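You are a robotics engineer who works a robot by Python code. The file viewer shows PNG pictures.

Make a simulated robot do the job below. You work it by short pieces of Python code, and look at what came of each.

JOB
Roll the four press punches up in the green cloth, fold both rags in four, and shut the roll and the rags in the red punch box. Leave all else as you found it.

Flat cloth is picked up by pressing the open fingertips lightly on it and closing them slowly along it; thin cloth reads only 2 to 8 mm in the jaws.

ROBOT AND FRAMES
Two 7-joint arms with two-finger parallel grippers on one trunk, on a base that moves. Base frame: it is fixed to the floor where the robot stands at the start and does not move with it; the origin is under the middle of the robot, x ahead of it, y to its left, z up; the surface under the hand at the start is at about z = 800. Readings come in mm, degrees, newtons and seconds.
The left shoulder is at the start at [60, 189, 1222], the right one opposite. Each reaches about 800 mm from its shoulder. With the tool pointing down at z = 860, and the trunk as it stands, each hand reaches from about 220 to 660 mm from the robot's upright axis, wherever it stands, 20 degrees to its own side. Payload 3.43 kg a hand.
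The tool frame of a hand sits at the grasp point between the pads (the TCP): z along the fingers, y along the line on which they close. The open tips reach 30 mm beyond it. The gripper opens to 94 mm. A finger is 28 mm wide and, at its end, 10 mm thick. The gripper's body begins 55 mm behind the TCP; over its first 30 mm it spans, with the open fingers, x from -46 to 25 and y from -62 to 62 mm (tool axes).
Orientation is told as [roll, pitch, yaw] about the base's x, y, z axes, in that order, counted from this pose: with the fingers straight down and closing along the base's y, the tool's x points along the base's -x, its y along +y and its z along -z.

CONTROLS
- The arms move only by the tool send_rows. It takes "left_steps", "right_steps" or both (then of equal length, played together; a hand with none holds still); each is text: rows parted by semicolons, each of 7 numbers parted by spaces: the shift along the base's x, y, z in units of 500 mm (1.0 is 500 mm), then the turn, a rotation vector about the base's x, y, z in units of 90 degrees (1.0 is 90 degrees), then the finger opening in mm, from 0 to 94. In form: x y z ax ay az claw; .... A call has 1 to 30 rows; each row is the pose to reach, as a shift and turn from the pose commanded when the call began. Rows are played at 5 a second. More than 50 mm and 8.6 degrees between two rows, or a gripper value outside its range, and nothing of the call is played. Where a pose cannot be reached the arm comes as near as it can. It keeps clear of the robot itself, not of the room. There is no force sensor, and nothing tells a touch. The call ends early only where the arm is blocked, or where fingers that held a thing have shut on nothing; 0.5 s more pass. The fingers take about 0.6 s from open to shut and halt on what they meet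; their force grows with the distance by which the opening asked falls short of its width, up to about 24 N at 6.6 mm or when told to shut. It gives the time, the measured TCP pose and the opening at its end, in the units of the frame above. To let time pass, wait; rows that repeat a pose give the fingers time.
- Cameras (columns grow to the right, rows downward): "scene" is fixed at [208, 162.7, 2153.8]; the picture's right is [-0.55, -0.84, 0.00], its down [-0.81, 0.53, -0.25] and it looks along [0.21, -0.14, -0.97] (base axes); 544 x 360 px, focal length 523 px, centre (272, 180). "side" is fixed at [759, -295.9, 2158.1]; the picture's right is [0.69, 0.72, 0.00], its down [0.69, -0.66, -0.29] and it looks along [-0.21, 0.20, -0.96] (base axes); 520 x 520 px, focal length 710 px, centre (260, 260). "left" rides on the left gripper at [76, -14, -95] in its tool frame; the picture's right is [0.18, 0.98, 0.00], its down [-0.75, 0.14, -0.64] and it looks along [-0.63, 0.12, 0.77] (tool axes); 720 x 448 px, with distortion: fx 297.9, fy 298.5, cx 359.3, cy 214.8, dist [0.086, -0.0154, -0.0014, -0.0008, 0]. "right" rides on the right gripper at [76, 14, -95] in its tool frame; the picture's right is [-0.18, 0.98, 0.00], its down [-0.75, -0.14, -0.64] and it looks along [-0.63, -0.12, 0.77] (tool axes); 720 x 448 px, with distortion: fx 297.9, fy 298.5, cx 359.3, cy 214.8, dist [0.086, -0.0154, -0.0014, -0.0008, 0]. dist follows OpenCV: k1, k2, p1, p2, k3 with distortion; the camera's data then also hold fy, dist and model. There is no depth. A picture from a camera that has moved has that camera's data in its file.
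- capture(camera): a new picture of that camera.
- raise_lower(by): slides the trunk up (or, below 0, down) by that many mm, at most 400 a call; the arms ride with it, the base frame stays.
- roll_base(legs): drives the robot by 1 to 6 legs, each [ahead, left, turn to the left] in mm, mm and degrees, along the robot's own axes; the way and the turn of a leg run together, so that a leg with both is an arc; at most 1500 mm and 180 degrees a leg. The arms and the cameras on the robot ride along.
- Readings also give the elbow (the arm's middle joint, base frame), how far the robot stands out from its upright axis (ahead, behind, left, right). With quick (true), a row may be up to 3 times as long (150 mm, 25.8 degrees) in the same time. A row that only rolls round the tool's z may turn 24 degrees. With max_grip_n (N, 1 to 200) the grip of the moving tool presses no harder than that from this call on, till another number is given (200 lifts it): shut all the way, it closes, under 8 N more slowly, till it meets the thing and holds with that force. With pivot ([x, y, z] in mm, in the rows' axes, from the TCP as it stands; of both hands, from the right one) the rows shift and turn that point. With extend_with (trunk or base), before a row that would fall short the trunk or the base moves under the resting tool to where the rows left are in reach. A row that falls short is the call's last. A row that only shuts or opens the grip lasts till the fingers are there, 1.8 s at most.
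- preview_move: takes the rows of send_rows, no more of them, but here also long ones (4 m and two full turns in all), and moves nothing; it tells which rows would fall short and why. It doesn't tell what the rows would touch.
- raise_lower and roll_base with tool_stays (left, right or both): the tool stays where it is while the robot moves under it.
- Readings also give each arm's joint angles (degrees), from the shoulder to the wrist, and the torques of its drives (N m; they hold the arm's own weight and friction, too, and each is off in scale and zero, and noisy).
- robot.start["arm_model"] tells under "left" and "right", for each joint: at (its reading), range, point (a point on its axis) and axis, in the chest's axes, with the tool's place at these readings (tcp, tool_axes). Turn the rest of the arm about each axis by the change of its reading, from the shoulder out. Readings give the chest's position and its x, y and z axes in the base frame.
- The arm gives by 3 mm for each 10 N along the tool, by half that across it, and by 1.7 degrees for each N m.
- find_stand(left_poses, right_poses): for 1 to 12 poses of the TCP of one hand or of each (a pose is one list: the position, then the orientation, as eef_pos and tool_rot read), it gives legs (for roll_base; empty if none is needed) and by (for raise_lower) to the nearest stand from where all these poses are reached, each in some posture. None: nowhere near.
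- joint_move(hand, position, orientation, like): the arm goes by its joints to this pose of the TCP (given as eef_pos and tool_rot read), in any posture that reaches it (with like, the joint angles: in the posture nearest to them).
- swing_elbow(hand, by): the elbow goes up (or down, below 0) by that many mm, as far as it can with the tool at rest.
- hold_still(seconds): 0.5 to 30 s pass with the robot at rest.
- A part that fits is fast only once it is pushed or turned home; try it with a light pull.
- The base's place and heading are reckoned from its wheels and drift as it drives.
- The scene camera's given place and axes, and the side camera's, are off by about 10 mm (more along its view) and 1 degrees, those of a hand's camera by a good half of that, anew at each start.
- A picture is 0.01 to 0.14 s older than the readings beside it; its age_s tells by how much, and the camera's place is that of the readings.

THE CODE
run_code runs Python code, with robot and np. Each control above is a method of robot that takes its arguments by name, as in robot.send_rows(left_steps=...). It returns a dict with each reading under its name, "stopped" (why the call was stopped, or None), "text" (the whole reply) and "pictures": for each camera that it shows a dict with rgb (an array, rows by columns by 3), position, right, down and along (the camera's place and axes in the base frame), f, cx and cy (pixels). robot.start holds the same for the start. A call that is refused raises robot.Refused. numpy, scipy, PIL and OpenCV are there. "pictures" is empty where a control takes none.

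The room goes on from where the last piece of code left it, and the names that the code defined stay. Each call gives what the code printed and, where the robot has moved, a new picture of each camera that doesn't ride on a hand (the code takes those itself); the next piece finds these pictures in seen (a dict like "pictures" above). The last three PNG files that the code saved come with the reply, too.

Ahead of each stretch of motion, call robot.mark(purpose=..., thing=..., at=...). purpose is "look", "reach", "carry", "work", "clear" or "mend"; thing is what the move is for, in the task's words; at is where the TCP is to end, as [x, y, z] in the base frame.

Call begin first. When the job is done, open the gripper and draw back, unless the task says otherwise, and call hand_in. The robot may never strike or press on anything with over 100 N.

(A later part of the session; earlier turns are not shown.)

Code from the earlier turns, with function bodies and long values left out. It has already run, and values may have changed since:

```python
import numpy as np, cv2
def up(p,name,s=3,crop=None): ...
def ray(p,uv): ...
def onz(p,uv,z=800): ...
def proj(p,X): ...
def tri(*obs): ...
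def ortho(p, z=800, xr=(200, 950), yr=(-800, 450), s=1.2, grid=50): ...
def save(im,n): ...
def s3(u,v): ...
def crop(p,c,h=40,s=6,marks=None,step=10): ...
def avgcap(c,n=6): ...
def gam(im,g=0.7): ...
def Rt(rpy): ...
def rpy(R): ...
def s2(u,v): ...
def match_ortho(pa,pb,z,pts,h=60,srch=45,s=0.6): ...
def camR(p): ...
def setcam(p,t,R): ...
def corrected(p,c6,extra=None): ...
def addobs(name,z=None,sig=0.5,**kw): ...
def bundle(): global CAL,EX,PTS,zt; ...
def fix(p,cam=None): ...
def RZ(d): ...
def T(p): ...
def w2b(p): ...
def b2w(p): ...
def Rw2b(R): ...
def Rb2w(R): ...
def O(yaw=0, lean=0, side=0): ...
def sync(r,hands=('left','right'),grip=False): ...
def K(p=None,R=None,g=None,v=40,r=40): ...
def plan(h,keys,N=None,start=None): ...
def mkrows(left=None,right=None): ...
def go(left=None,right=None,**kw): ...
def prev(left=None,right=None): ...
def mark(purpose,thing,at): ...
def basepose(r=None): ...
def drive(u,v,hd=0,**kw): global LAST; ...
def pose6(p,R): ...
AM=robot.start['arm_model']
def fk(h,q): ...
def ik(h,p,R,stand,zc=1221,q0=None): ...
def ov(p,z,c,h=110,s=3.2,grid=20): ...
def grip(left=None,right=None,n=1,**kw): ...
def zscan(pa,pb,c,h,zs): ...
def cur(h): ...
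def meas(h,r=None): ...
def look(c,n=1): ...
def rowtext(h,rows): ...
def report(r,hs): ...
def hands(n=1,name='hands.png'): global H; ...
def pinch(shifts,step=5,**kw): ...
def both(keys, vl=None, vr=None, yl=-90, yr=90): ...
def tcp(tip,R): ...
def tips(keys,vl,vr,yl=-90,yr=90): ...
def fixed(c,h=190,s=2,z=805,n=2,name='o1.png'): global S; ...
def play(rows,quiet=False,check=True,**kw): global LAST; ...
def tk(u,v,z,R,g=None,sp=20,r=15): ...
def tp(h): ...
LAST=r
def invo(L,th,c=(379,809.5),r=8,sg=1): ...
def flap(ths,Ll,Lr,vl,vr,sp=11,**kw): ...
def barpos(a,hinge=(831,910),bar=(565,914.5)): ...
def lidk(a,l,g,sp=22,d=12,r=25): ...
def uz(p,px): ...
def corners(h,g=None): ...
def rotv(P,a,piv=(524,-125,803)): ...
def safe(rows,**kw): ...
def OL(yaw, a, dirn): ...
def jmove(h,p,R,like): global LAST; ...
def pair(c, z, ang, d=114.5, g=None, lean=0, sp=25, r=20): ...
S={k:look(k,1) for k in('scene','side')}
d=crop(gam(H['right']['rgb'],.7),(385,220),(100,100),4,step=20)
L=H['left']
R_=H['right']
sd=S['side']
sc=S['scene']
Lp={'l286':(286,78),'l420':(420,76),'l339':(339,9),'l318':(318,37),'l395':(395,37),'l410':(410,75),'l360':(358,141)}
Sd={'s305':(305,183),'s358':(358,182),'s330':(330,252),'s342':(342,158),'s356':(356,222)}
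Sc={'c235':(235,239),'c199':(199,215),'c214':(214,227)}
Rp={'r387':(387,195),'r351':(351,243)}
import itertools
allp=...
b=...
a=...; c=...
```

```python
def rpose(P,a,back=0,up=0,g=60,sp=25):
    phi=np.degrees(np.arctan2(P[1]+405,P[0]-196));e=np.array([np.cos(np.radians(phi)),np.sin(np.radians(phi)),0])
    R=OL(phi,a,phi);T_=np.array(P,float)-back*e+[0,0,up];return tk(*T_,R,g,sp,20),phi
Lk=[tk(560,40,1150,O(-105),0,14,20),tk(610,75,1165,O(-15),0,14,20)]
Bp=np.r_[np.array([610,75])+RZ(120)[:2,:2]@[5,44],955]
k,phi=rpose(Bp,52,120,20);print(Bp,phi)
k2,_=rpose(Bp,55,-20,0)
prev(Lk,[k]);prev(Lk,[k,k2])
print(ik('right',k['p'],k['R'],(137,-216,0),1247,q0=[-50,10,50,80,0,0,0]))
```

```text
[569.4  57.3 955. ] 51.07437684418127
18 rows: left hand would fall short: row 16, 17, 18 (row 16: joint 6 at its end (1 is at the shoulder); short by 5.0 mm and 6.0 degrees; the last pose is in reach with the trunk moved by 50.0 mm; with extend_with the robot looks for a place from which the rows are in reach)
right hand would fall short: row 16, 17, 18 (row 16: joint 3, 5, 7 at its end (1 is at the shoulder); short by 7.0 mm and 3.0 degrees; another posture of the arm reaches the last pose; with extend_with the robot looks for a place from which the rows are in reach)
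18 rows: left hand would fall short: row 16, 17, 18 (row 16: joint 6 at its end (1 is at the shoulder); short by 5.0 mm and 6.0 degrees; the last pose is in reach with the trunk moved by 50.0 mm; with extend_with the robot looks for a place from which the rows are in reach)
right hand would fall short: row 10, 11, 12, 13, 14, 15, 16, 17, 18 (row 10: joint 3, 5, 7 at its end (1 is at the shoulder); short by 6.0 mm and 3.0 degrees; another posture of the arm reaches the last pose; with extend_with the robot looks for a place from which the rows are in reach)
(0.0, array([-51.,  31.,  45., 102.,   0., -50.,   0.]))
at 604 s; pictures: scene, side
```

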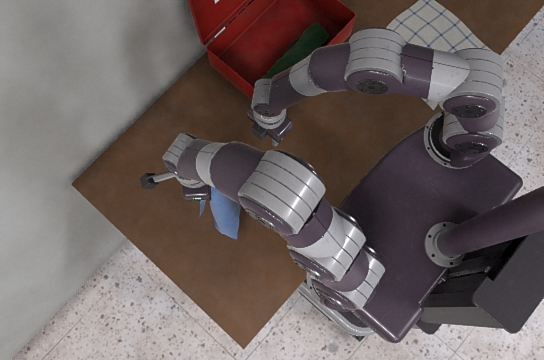

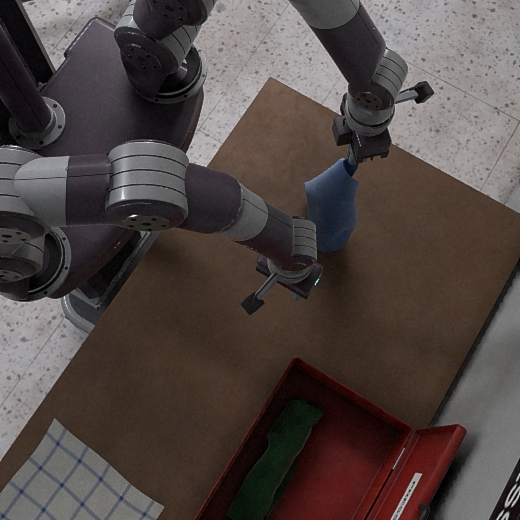

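```python
Lk=[tk(550,35,1135,O(-105),0,14,20),tk(585,60,1145,O(-15),0,14,20)]
Bp=np.r_[np.array([585,60])+RZ(120)[:2,:2]@[5,44],935]
k,phi=rpose(Bp,52,120,20);print(Bp,phi)
e=np.array([np.cos(np.radians(phi)),np.sin(np.radians(phi)),0])
T0=Bp-190*e+[0,0,45]
k0=tk(*T0,OL(phi,0,phi),60,25,5)
k2,_=rpose(Bp,55,-20,0)
prev(Lk,[k0,k]);prev(Lk,[k0,k,k2])
print(T0,ik('right',k['p'],k['R'],(137,-216,0),1247,q0=[-50,10,50,80,0,0,0]))
print(LAST['right_joint angles'],LAST['chest position'],b2w(LAST['chest position']))
print(fk('right',[-51,31,45,102,0,-50,0]))
print(np.round(AM['right']['point']),np.round(AM['right']['axis'],2),AM['right']['at'],AM['right']['tcp'])
```

```text
[544.4  42.3 935. ] 52.087410961228564
17 rows: every row is in reach
19 rows: every row is in reach
[ 427.6 -107.6  980. ] (0.0, array([-52.,  33.,  48., 103.,   0., -56.,   0.]))
[-32.0, 22.8, 47.8, 77.7, -0.4, 31.7, -57.8] [184.0, -179.0, 1246.8] [ 137.8 -212.1 1246.8]
(array([ 342. ,  159.9, -253.6]), array([[-0.4, -0.8,  0.5],
       [-0.5,  0.6,  0.6],
       [-0.8, -0. , -0.6]]), [array([  58.8, -189.8,  -99.7]), array([  58.7, -189.9,    0.3]), array([ 110. , -126.4,  136.5]), array([212.2,  -0.2, 141.5]), array([236. ,  29.1,  56.2]), array([ 240.2,   34.3, -127.6]), array([ 275. ,   77.2, -170.6])])
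[[  59. -190. -100.]
 [  59. -190.    0.]
 [  62. -189.  159.]
 [ 192. -170.  255.]
 [ 254. -160.  186.]
 [ 317. -150.   13.]
 [ 317. -150.  -57.]] [[ 0.   0.  -1. ]
 [-0.1  1.   0. ]
 [-0.1  1.   0. ]
 [-0.1  1.   0. ]
 [ 0.3  0.1 -0.9]
 [-0.1  1.  -0. ]
 [ 0.   0.  -1. ]] [-8.71, 1.41, 40.13, 118.25, -0.14, 20.03, 8.82] [317.6, -150.2, -191.7]
at 607 s; pictures: scene, side
```

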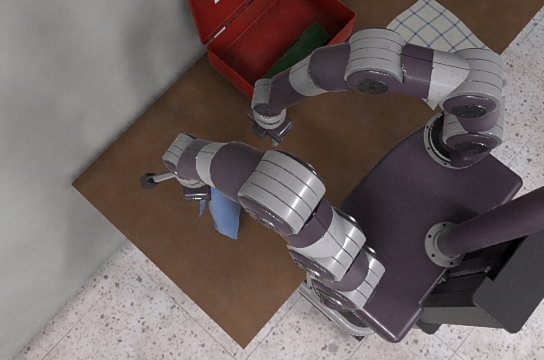

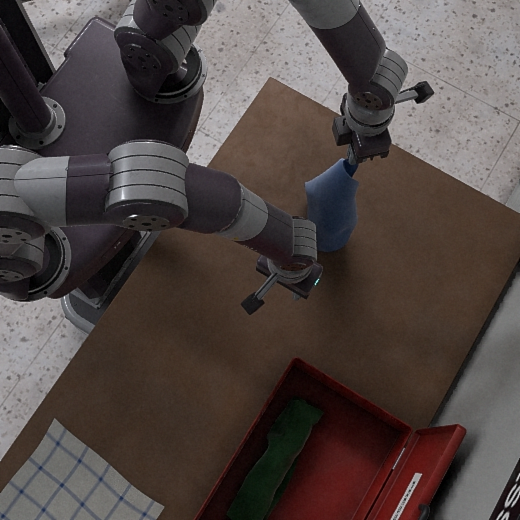

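```python
mark('mend','blue rag',k['p'])
N=26
rows={'left':plan('left',Lk,N),'right':plan('right',[k0,k],N)}
safe(rows)
hands(1)
S={k_:look(k_,1) for k_ in('scene','side')}
save(np.hstack([crop(gam(S['side']['rgb'],.7),(370,200),(80,80),5,step=20),crop(gam(S['scene']['rgb'],.8),(200,200),(80,80),5,step=20)]),'c1.png')
```

```text
left at [ 584.5   61.2 1174.1] rpy [  0.4   0.2 -15.5] gap 1.6 err [-0.5  1.2 -0.9] q [12, 29, -9, 109, -1, 50, -27] tq [-11.49, -8.51, -5.59]
right at [456.5 -71.1 974.4] rpy [  0.1 -51.8  51.8] gap 60.2 err [ 0.4 -0.1  0.9] q [-51, 2, 95, 69, -1, -38, 0] tq [-8.21, -8.17, -3.26]
 t 613.3 stopped None chest [183.3, -178.9, 1247.4]
at 614 s; pictures: scene, side, hands.png, c1.png
```

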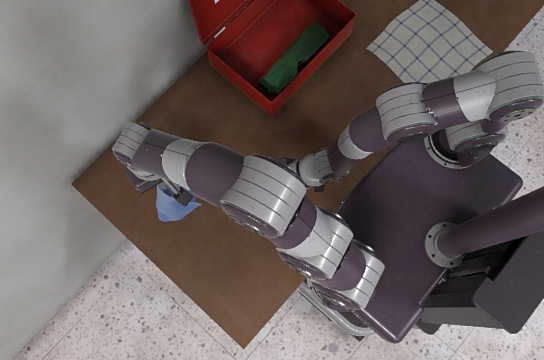

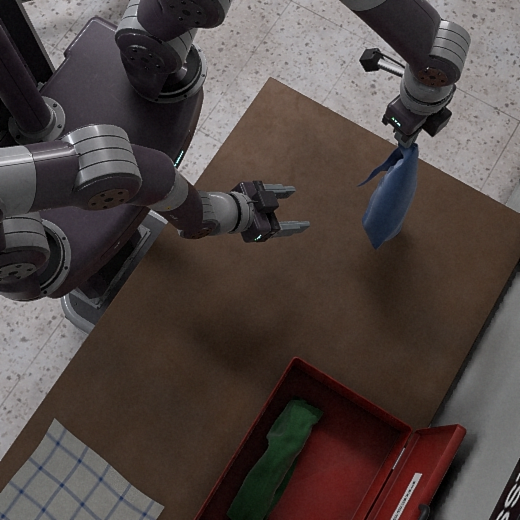

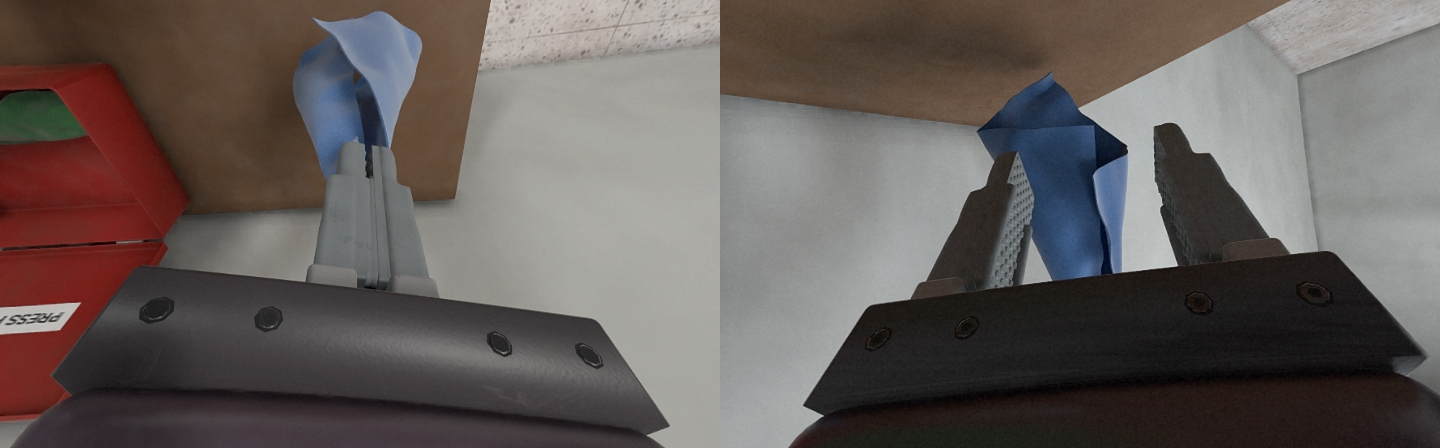

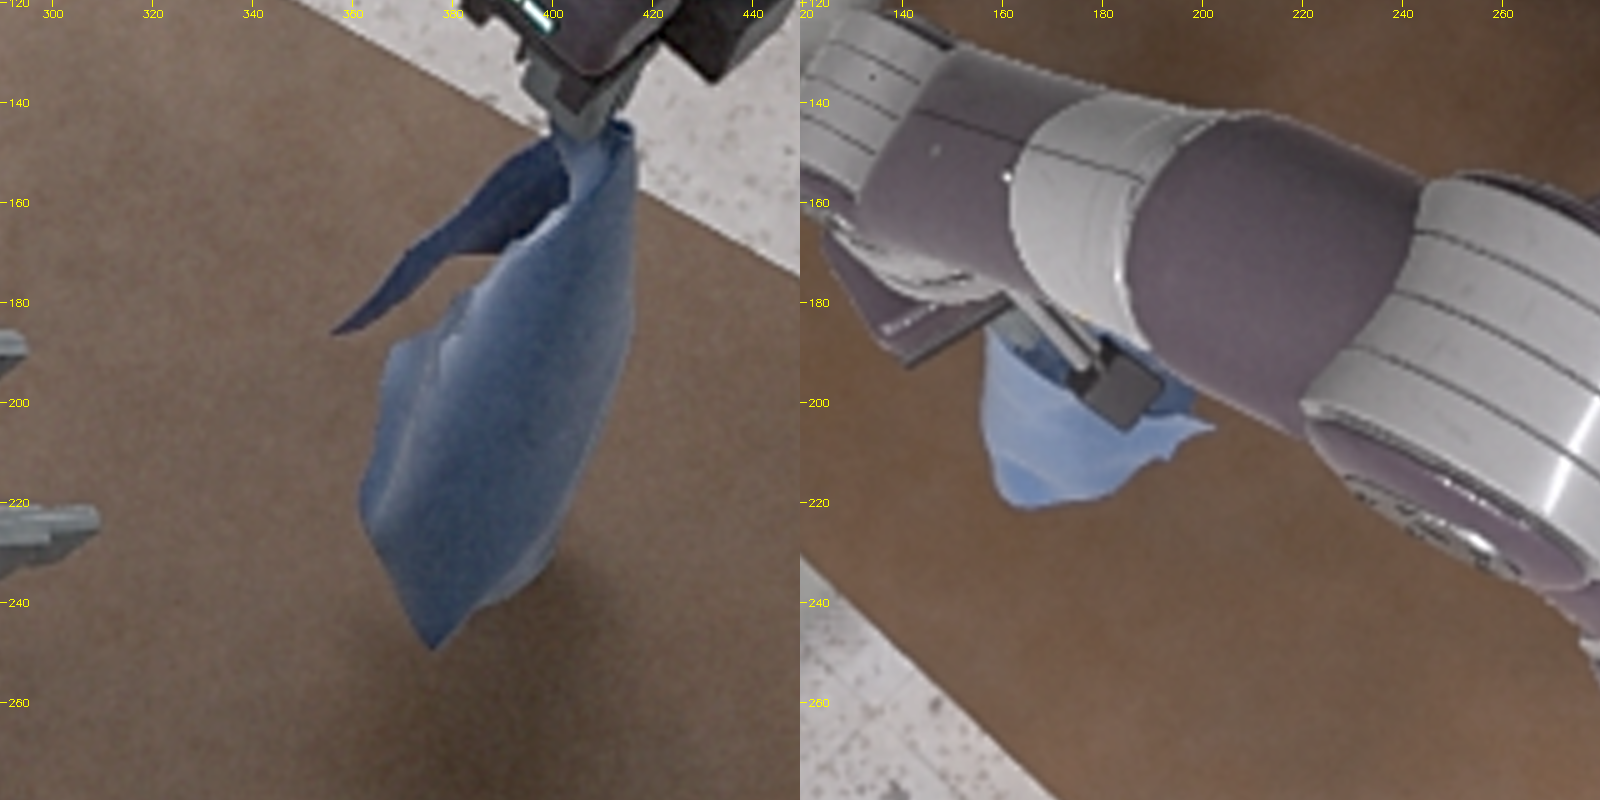

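```python
ims=[]
for i in range(5):
    a=look('left');b=look('right');c=look('side')
    ims.append(np.vstack([crop(gam(a['rgb'],.8),(355,80),(90,80),2,step=20),crop(gam(b['rgb'],.6),(345,170),(90,110),2,step=20),crop(gam(c['rgb'],.7),(380,195),(45,60),4,step=20)]))
save(np.hstack(ims),'c1.png')
H={'left':a,'right':b};S['side']=c
print(a['raw'].keys())
```

```text
dict_keys(['position', 'right', 'down', 'along', 'f', 'cx', 'cy', 'fy', 'dist', 'model', 'age_s', 'rgb', 'cam'])
at 619 s; pictures: c1.png
```

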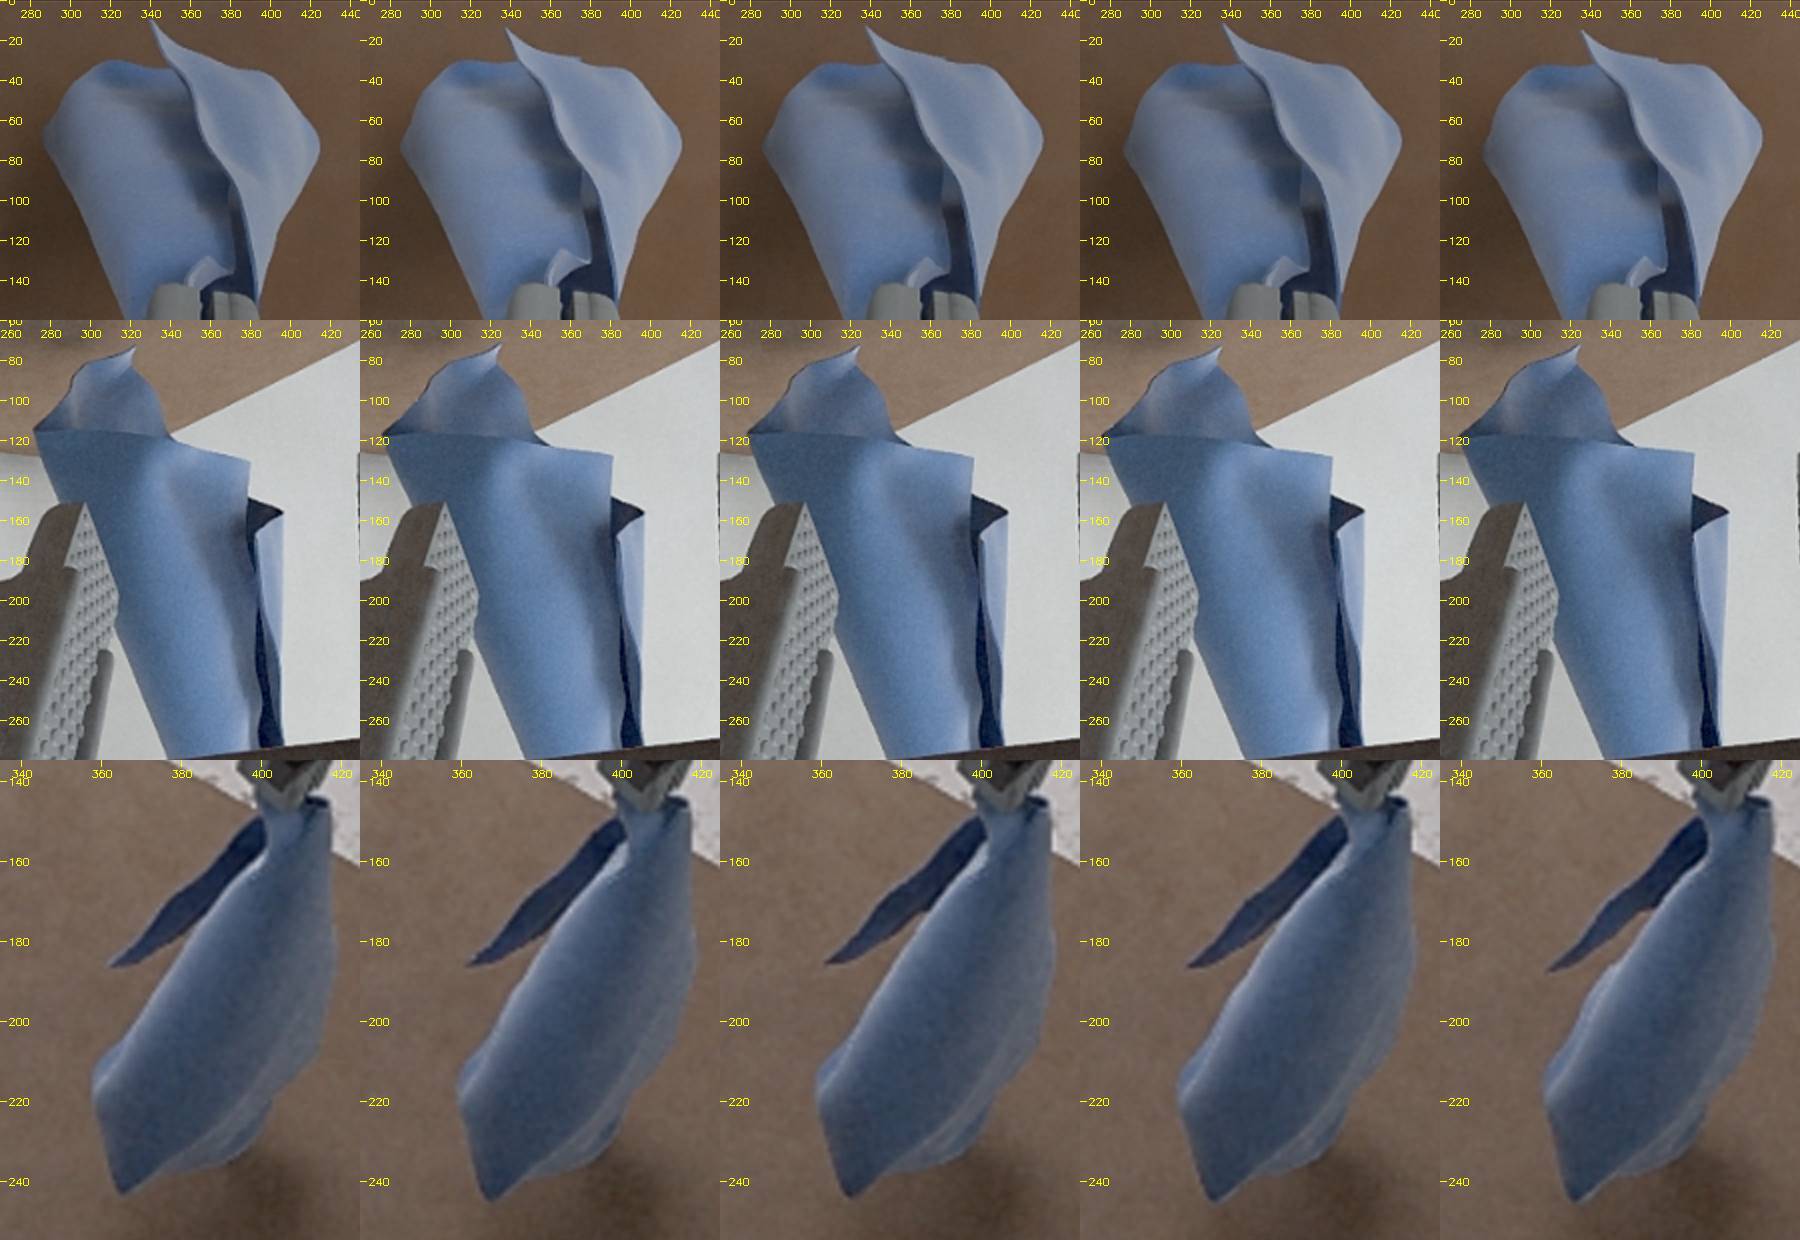

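```python
hands(1);L=H['left'];R_=H['right'];sd=look('side')
save(np.hstack([crop(gam(L['rgb'],.8),(355,90),(90,90),5,step=10),crop(gam(R_['rgb'],.6),(370,190),(75,90),5,step=10)]),'c1.png')
print('B',tri((L,(336,15)),(R_,(382,166))),tri((L,(336,15)),(sd,(361,187))),tri((R_,(382,166)),(sd,(361,187))))
print('fold',tri((L,(426,70)),(R_,(399,156))))
print('D',tri((L,(374,29)),(R_,(381,126))))
print('c1',tri((L,(286,74)),(R_,(270,117))),tri((sd,(369,245)),(R_,(270,117))))
print('C',tri((sd,(390,236)),(R_,(324,73))))
print(tp('right'),tp('left'))
```

```text
B (array([546.7,  44.7, 942.4]), [2.9, 2.9]) (array([543.8,  42. , 952.6]), [4.3, 4.3]) (array([540.1,  43.2, 943.1]), [1.4, 1.4])
fold (array([599. , 134. , 921.6]), [8.6, 8.6])
D (array([567.6,  78.6, 897.7]), [2.2, 2.2])
c1 (array([603.6, -24. , 889.8]), [3.0, 3.0]) (array([603.2, -23. , 887.9]), [1.9, 1.9])
C (array([620.6,  46.9, 826.3]), [13.3, 13.3])
[470.7 -52.3 955. ] [ 585.   60. 1145.]
at 624 s; pictures: hands.png, c1.png
```

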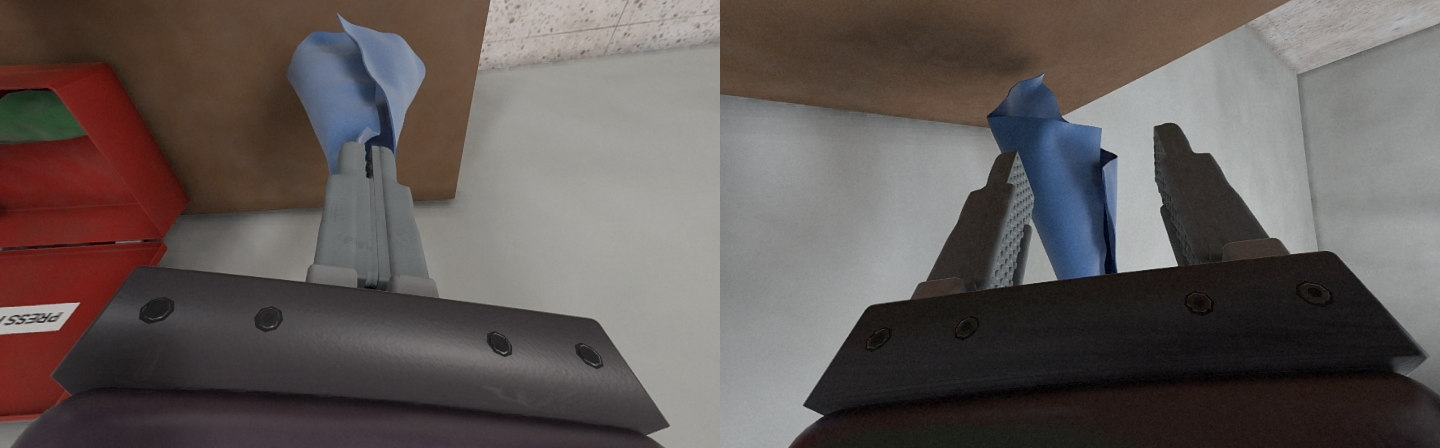

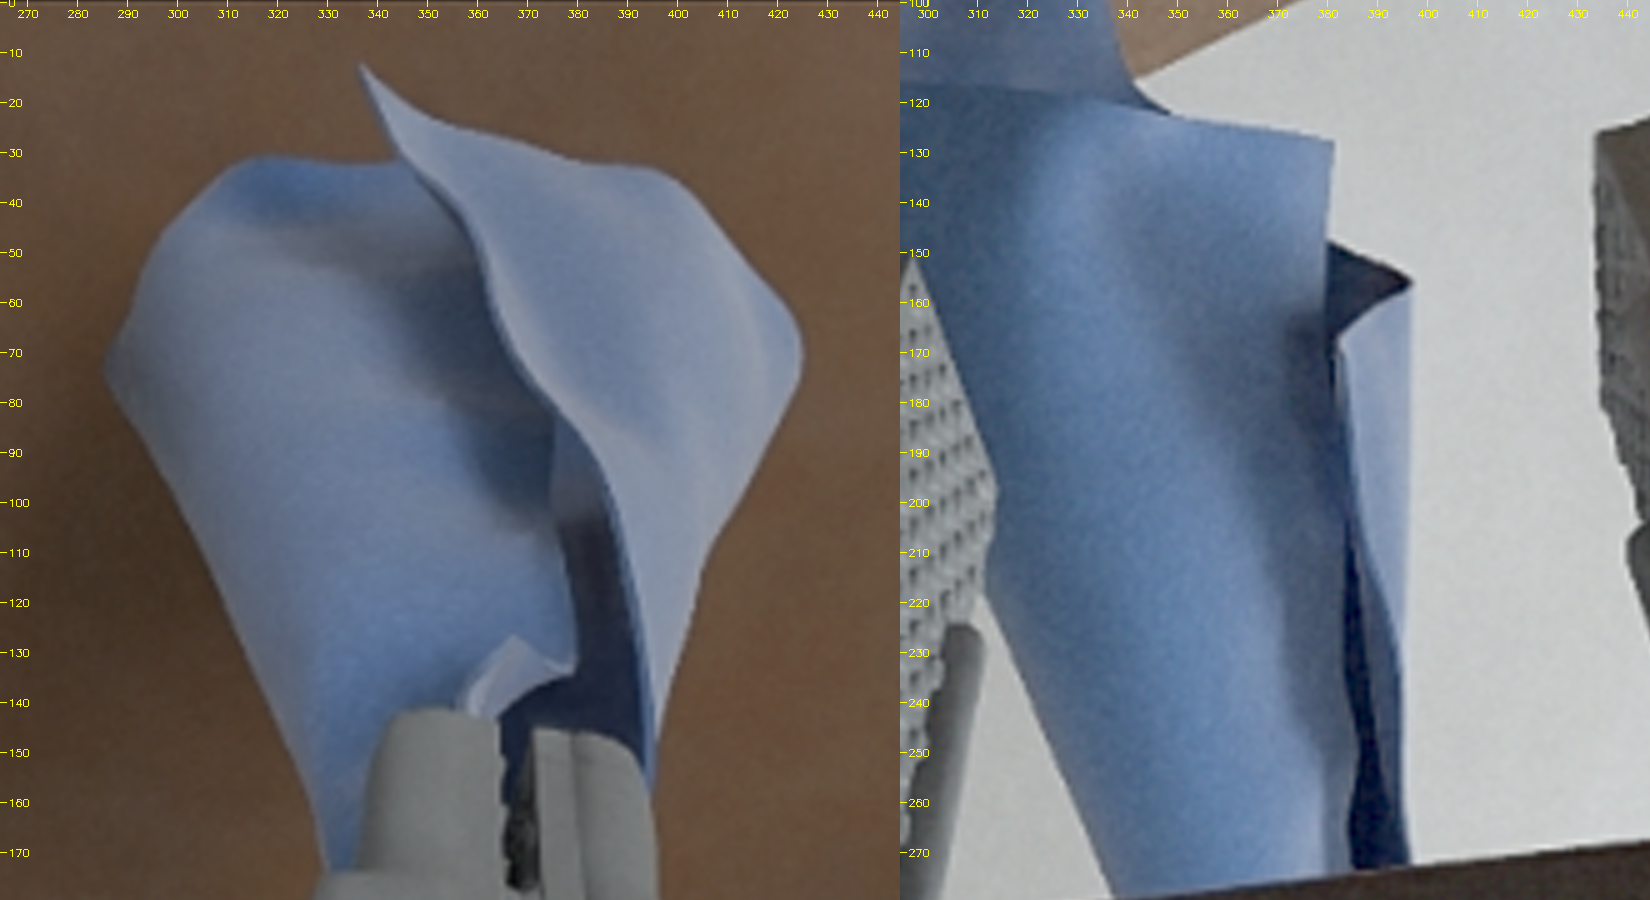

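```python
B=np.array([545,44,943.]);e=np.array([np.cos(np.radians(52)),np.sin(np.radians(52)),0]);n_=np.array([-e[1],e[0],0])
for uv,z in [((336,13),943),((350,23),940),((365,28),936),((380,32),932),((400,36),926)]:
    X=onz(L,uv,z);print(uv,X.round(),((X-B)@e).round(),((X-B)@n_).round())
T_=B+23*e+4*n_+[0,0,3]
R=OL(52,56,52)
ks=[tk(*(T_-45*e+[0,0,10]),R,38,22,15),tk(*T_,R,36,10,10)]
mark('mend','blue rag',ks[-1]['p'])
safe(mkrows(None,ks))
hands(1);L=H['left'];R_=H['right'];sd=look('side')
save(np.hstack([crop(gam(L['rgb'],.8),(345,80),(80,80),4,step=20),crop(gam(R_['rgb'],.6),(370,170),(80,80),4,step=20),crop(gam(sd['rgb'],.7),(370,195),(40,40),8,step=20)]),'c1.png')
```

```text
(336, 13) [548.  43. 943.] 1.0 -2.0
(350, 23) [556.  55. 940.] 15.0 -2.0
(365, 28) [562.  68. 936.] 29.0 2.0
(380, 32) [567.  82. 932.] 43.0 6.0
(400, 36) [573. 101. 926.] 62.0 14.0
right at [541.1  44.8 962.9] rpy [ -0.2 -55.6  52.1] gap 37.4 err [ 0.4 -0.2  0.1] q [-52, 36, 70, 46, 0, -28, 0] tq [-12.76, -9.23, -4.51]
 t 626.3 stopped None chest [183.3, -178.1, 1246.7]
at 627 s; pictures: scene, side, hands.png, c1.png
```

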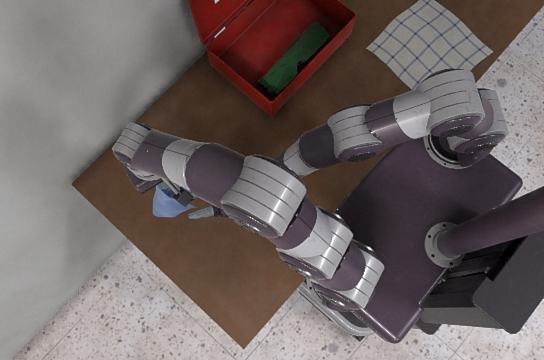

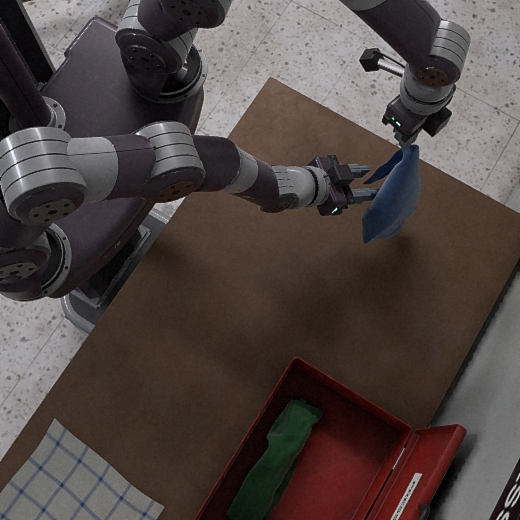

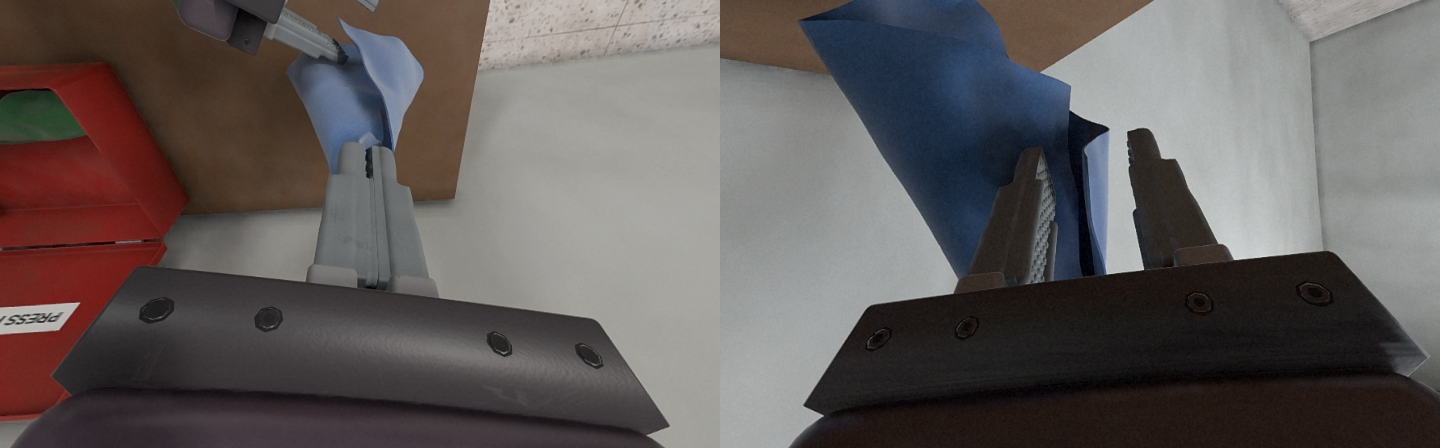

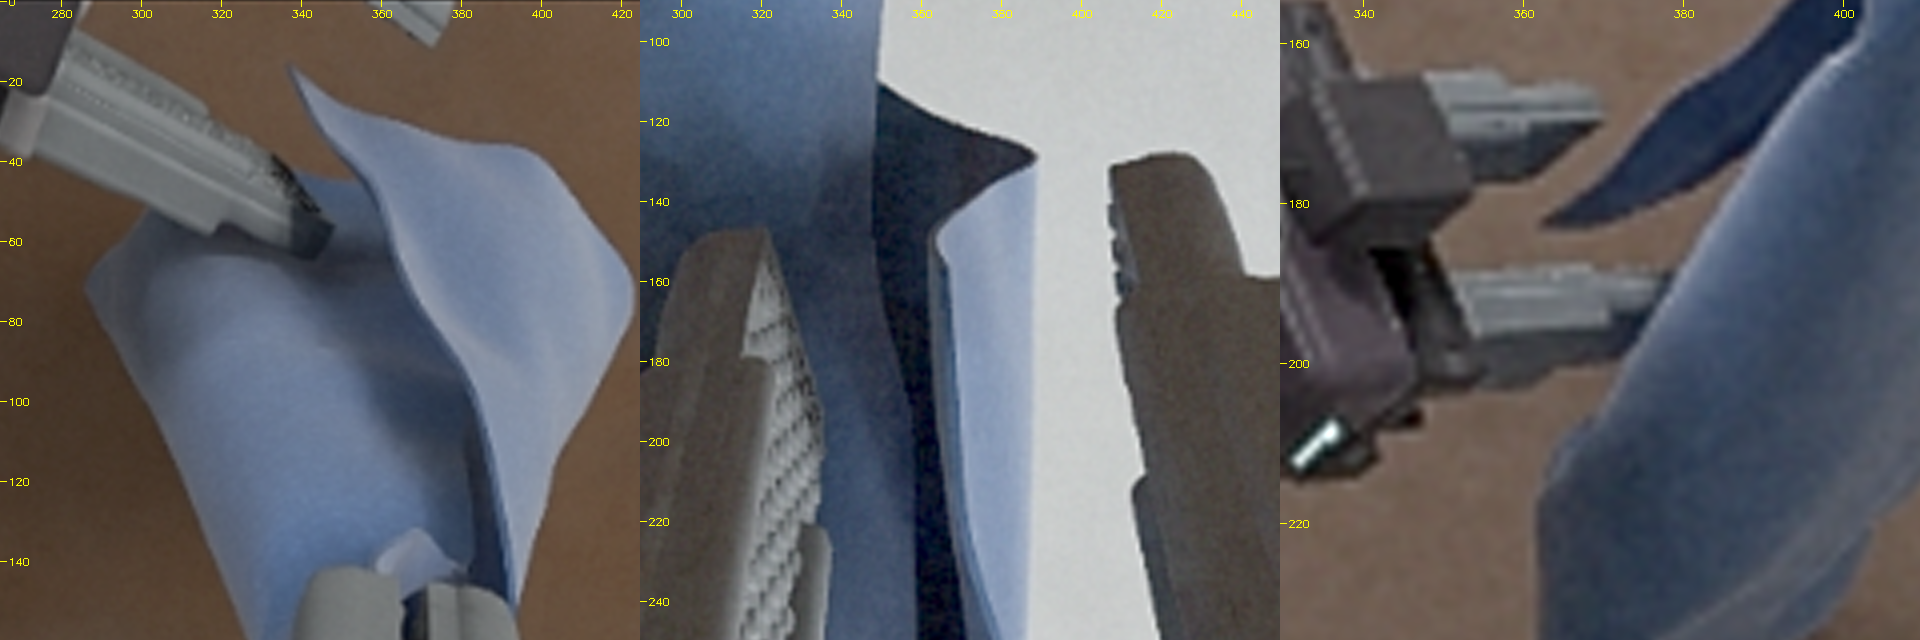

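```python
X,e_=tri((L,(337,16)),(R_,(363,148)));p,R,g=cur('right');print(X,e_,R.T@(X-p))
X,e_=tri((sd,(362,182)),(R_,(363,148)));print(X,e_,R.T@(X-p))
safe({'right':[(p+e*7*min(1,(i+1)/2),R,gg) for i,gg in enumerate([28,18,8,0,0])]})
hands(1);L=H['left'];R_=H['right'];sd=look('side')
save(np.hstack([crop(gam(L['rgb'],.8),(345,80),(80,80),4,step=20),crop(gam(R_['rgb'],.6),(370,170),(80,80),4,step=20),crop(gam(sd['rgb'],.7),(370,195),(40,40),8,step=20)]),'c1.png')
```

```text
[546.8  46.3 941.2] [3.9, 3.9] [15.2 -4.1 16. ]
[539.   50.  942.7] [4.8, 4.8] [15.   4.4 13.7]
right at [545.3  51.1 962.9] rpy [ -0.3 -55.9  52.2] gap 1.9 err [0.3 0.6 0.1] q [-52, 38, 69, 45, 1, -27, -1] tq [-13.43, -8.88, -4.69]
 t 631.8 stopped None chest [183.3, -178.1, 1246.7]
at 632 s; pictures: scene, side, hands.png, c1.png
```

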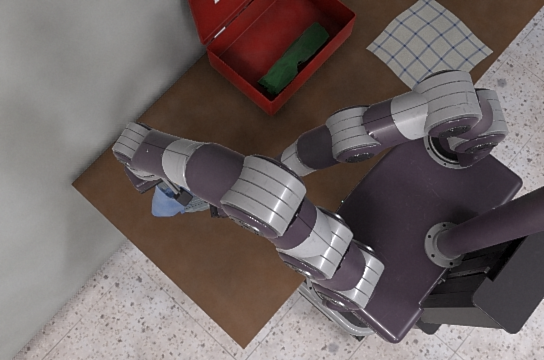

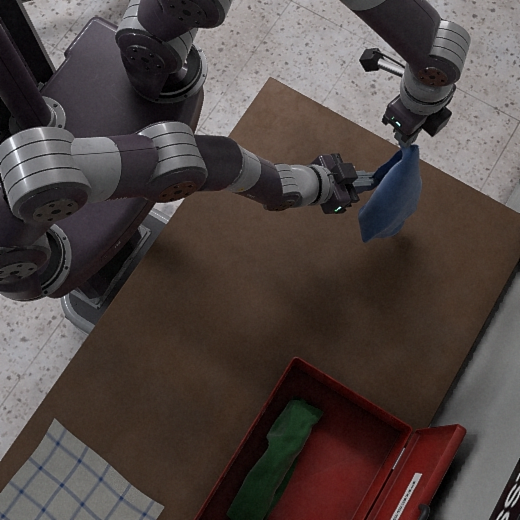

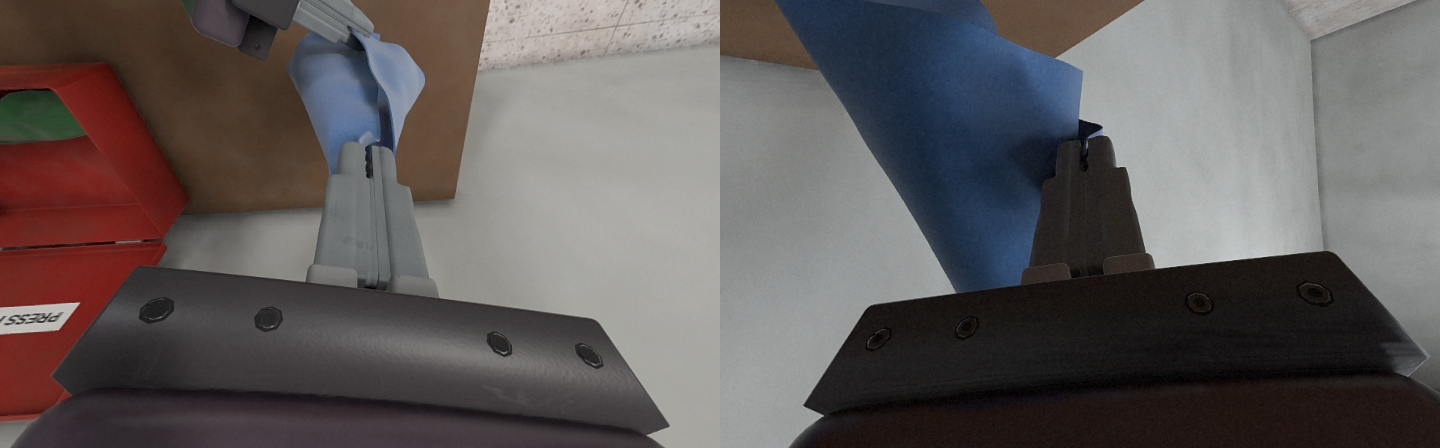

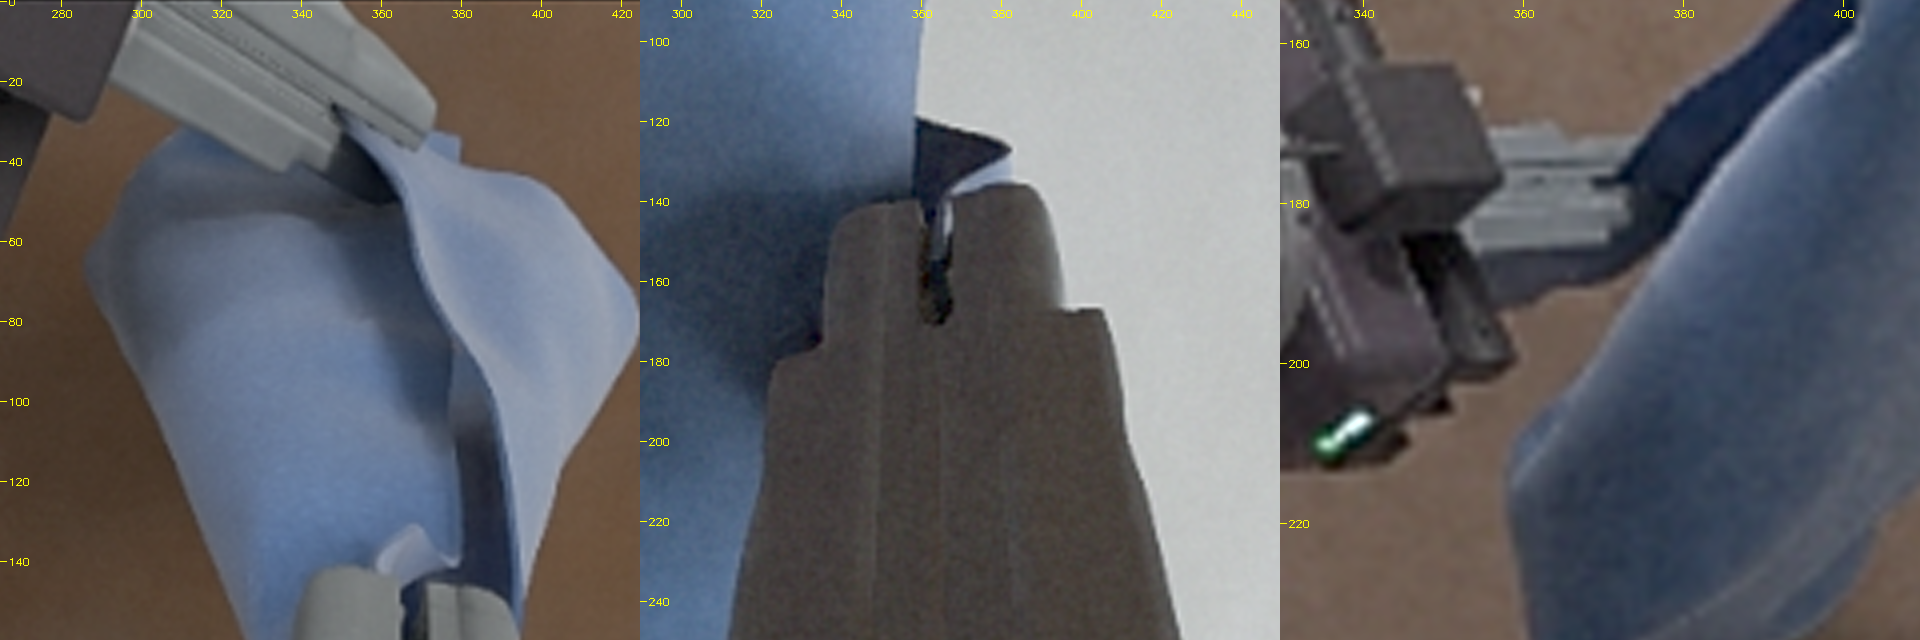

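```python
def inpl(s,z,a,sp=16,g=0,phi=52):
    e=np.array([np.cos(np.radians(phi)),np.sin(np.radians(phi))]);q=np.array([196.8,-402])+s*e
    return tk(q[0],q[1],z,OL(phi,a,phi),g,sp,25)
Rk=[inpl(545,963,44),inpl(485,1020,24),inpl(440,1098,0)]
Lk=[tk(590,66,1134,O(45),0,16,20),tk(595,73,1120,O(105),0,16,20),tk(598,82,1105,O(165),0,16,20)]
prev(Lk,Rk)
rows=mkrows(Lk,Rk)
print([round(np.linalg.norm(a[0]+30*a[1][:,2]-b[0]-30*b[1][:,2])) for a,b in zip(rows['left'],rows['right'])])
```

```text
25 rows: every row is in reach
[199, 195, 192, 190, 187, 185, 182, 179, 176, 173, 171, 169, 168, 168, 167, 167, 168, 168, 170, 172, 174, 178, 182, 187, 189]
at 632 s; pictures: scene, side
```

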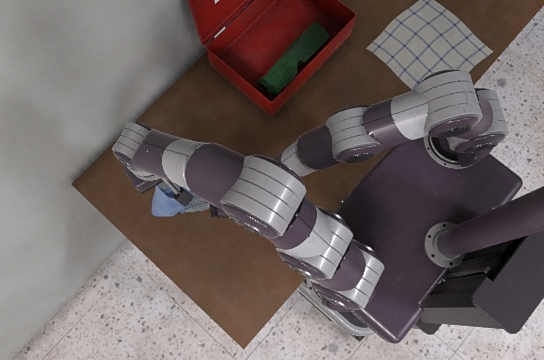

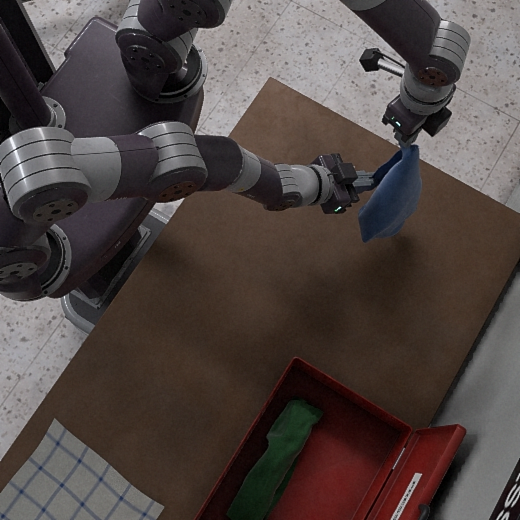

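```python
Rk=[inpl(545,963,44),inpl(490,1012,25),inpl(465,1050,12),tk(510,-86,1100,O(62),0,16,20)]
rows=mkrows(Lk,Rk)
print([round(np.linalg.norm(a[0]+30*a[1][:,2]-b[0]-30*b[1][:,2])) for a,b in zip(rows['left'],rows['right'])])
mark('mend','blue rag',Rk[-1]['p'])
safe(rows)
hands(1);sd=look('side');sc=look('scene')
save(np.hstack([crop(gam(sd['rgb'],.7),(350,200),(90,90),5,step=20),crop(gam(sc['rgb'],.8),(200,190),(90,90),5,step=20)]),'c1.png')
```

```text
[199, 195, 192, 189, 187, 184, 181, 178, 175, 173, 171, 170, 170, 169, 169, 169, 170, 171, 172, 173, 176, 179, 183, 187, 190]
left at [ 598.    83.  1133.9] rpy [  0.4   0.  164.7] gap 1.6 err [ 0.   1.  -1.1] q [15, 28, 8, 98, 0, 46, 149] tq [-12.07, -8.83, -5.2]
right at [ 510.8  -85.5 1130.2] rpy [-0.1  0.2 62.1] gap 1.9 err [0.8 0.5 0.2] q [-45, 38, -3, 97, 0, 48, -17] tq [-13.69, -8.52, -4.51]
 t 637.3 stopped None chest [183.7, -178.2, 1249.6]
at 638 s; pictures: scene, side, hands.png, c1.png
```

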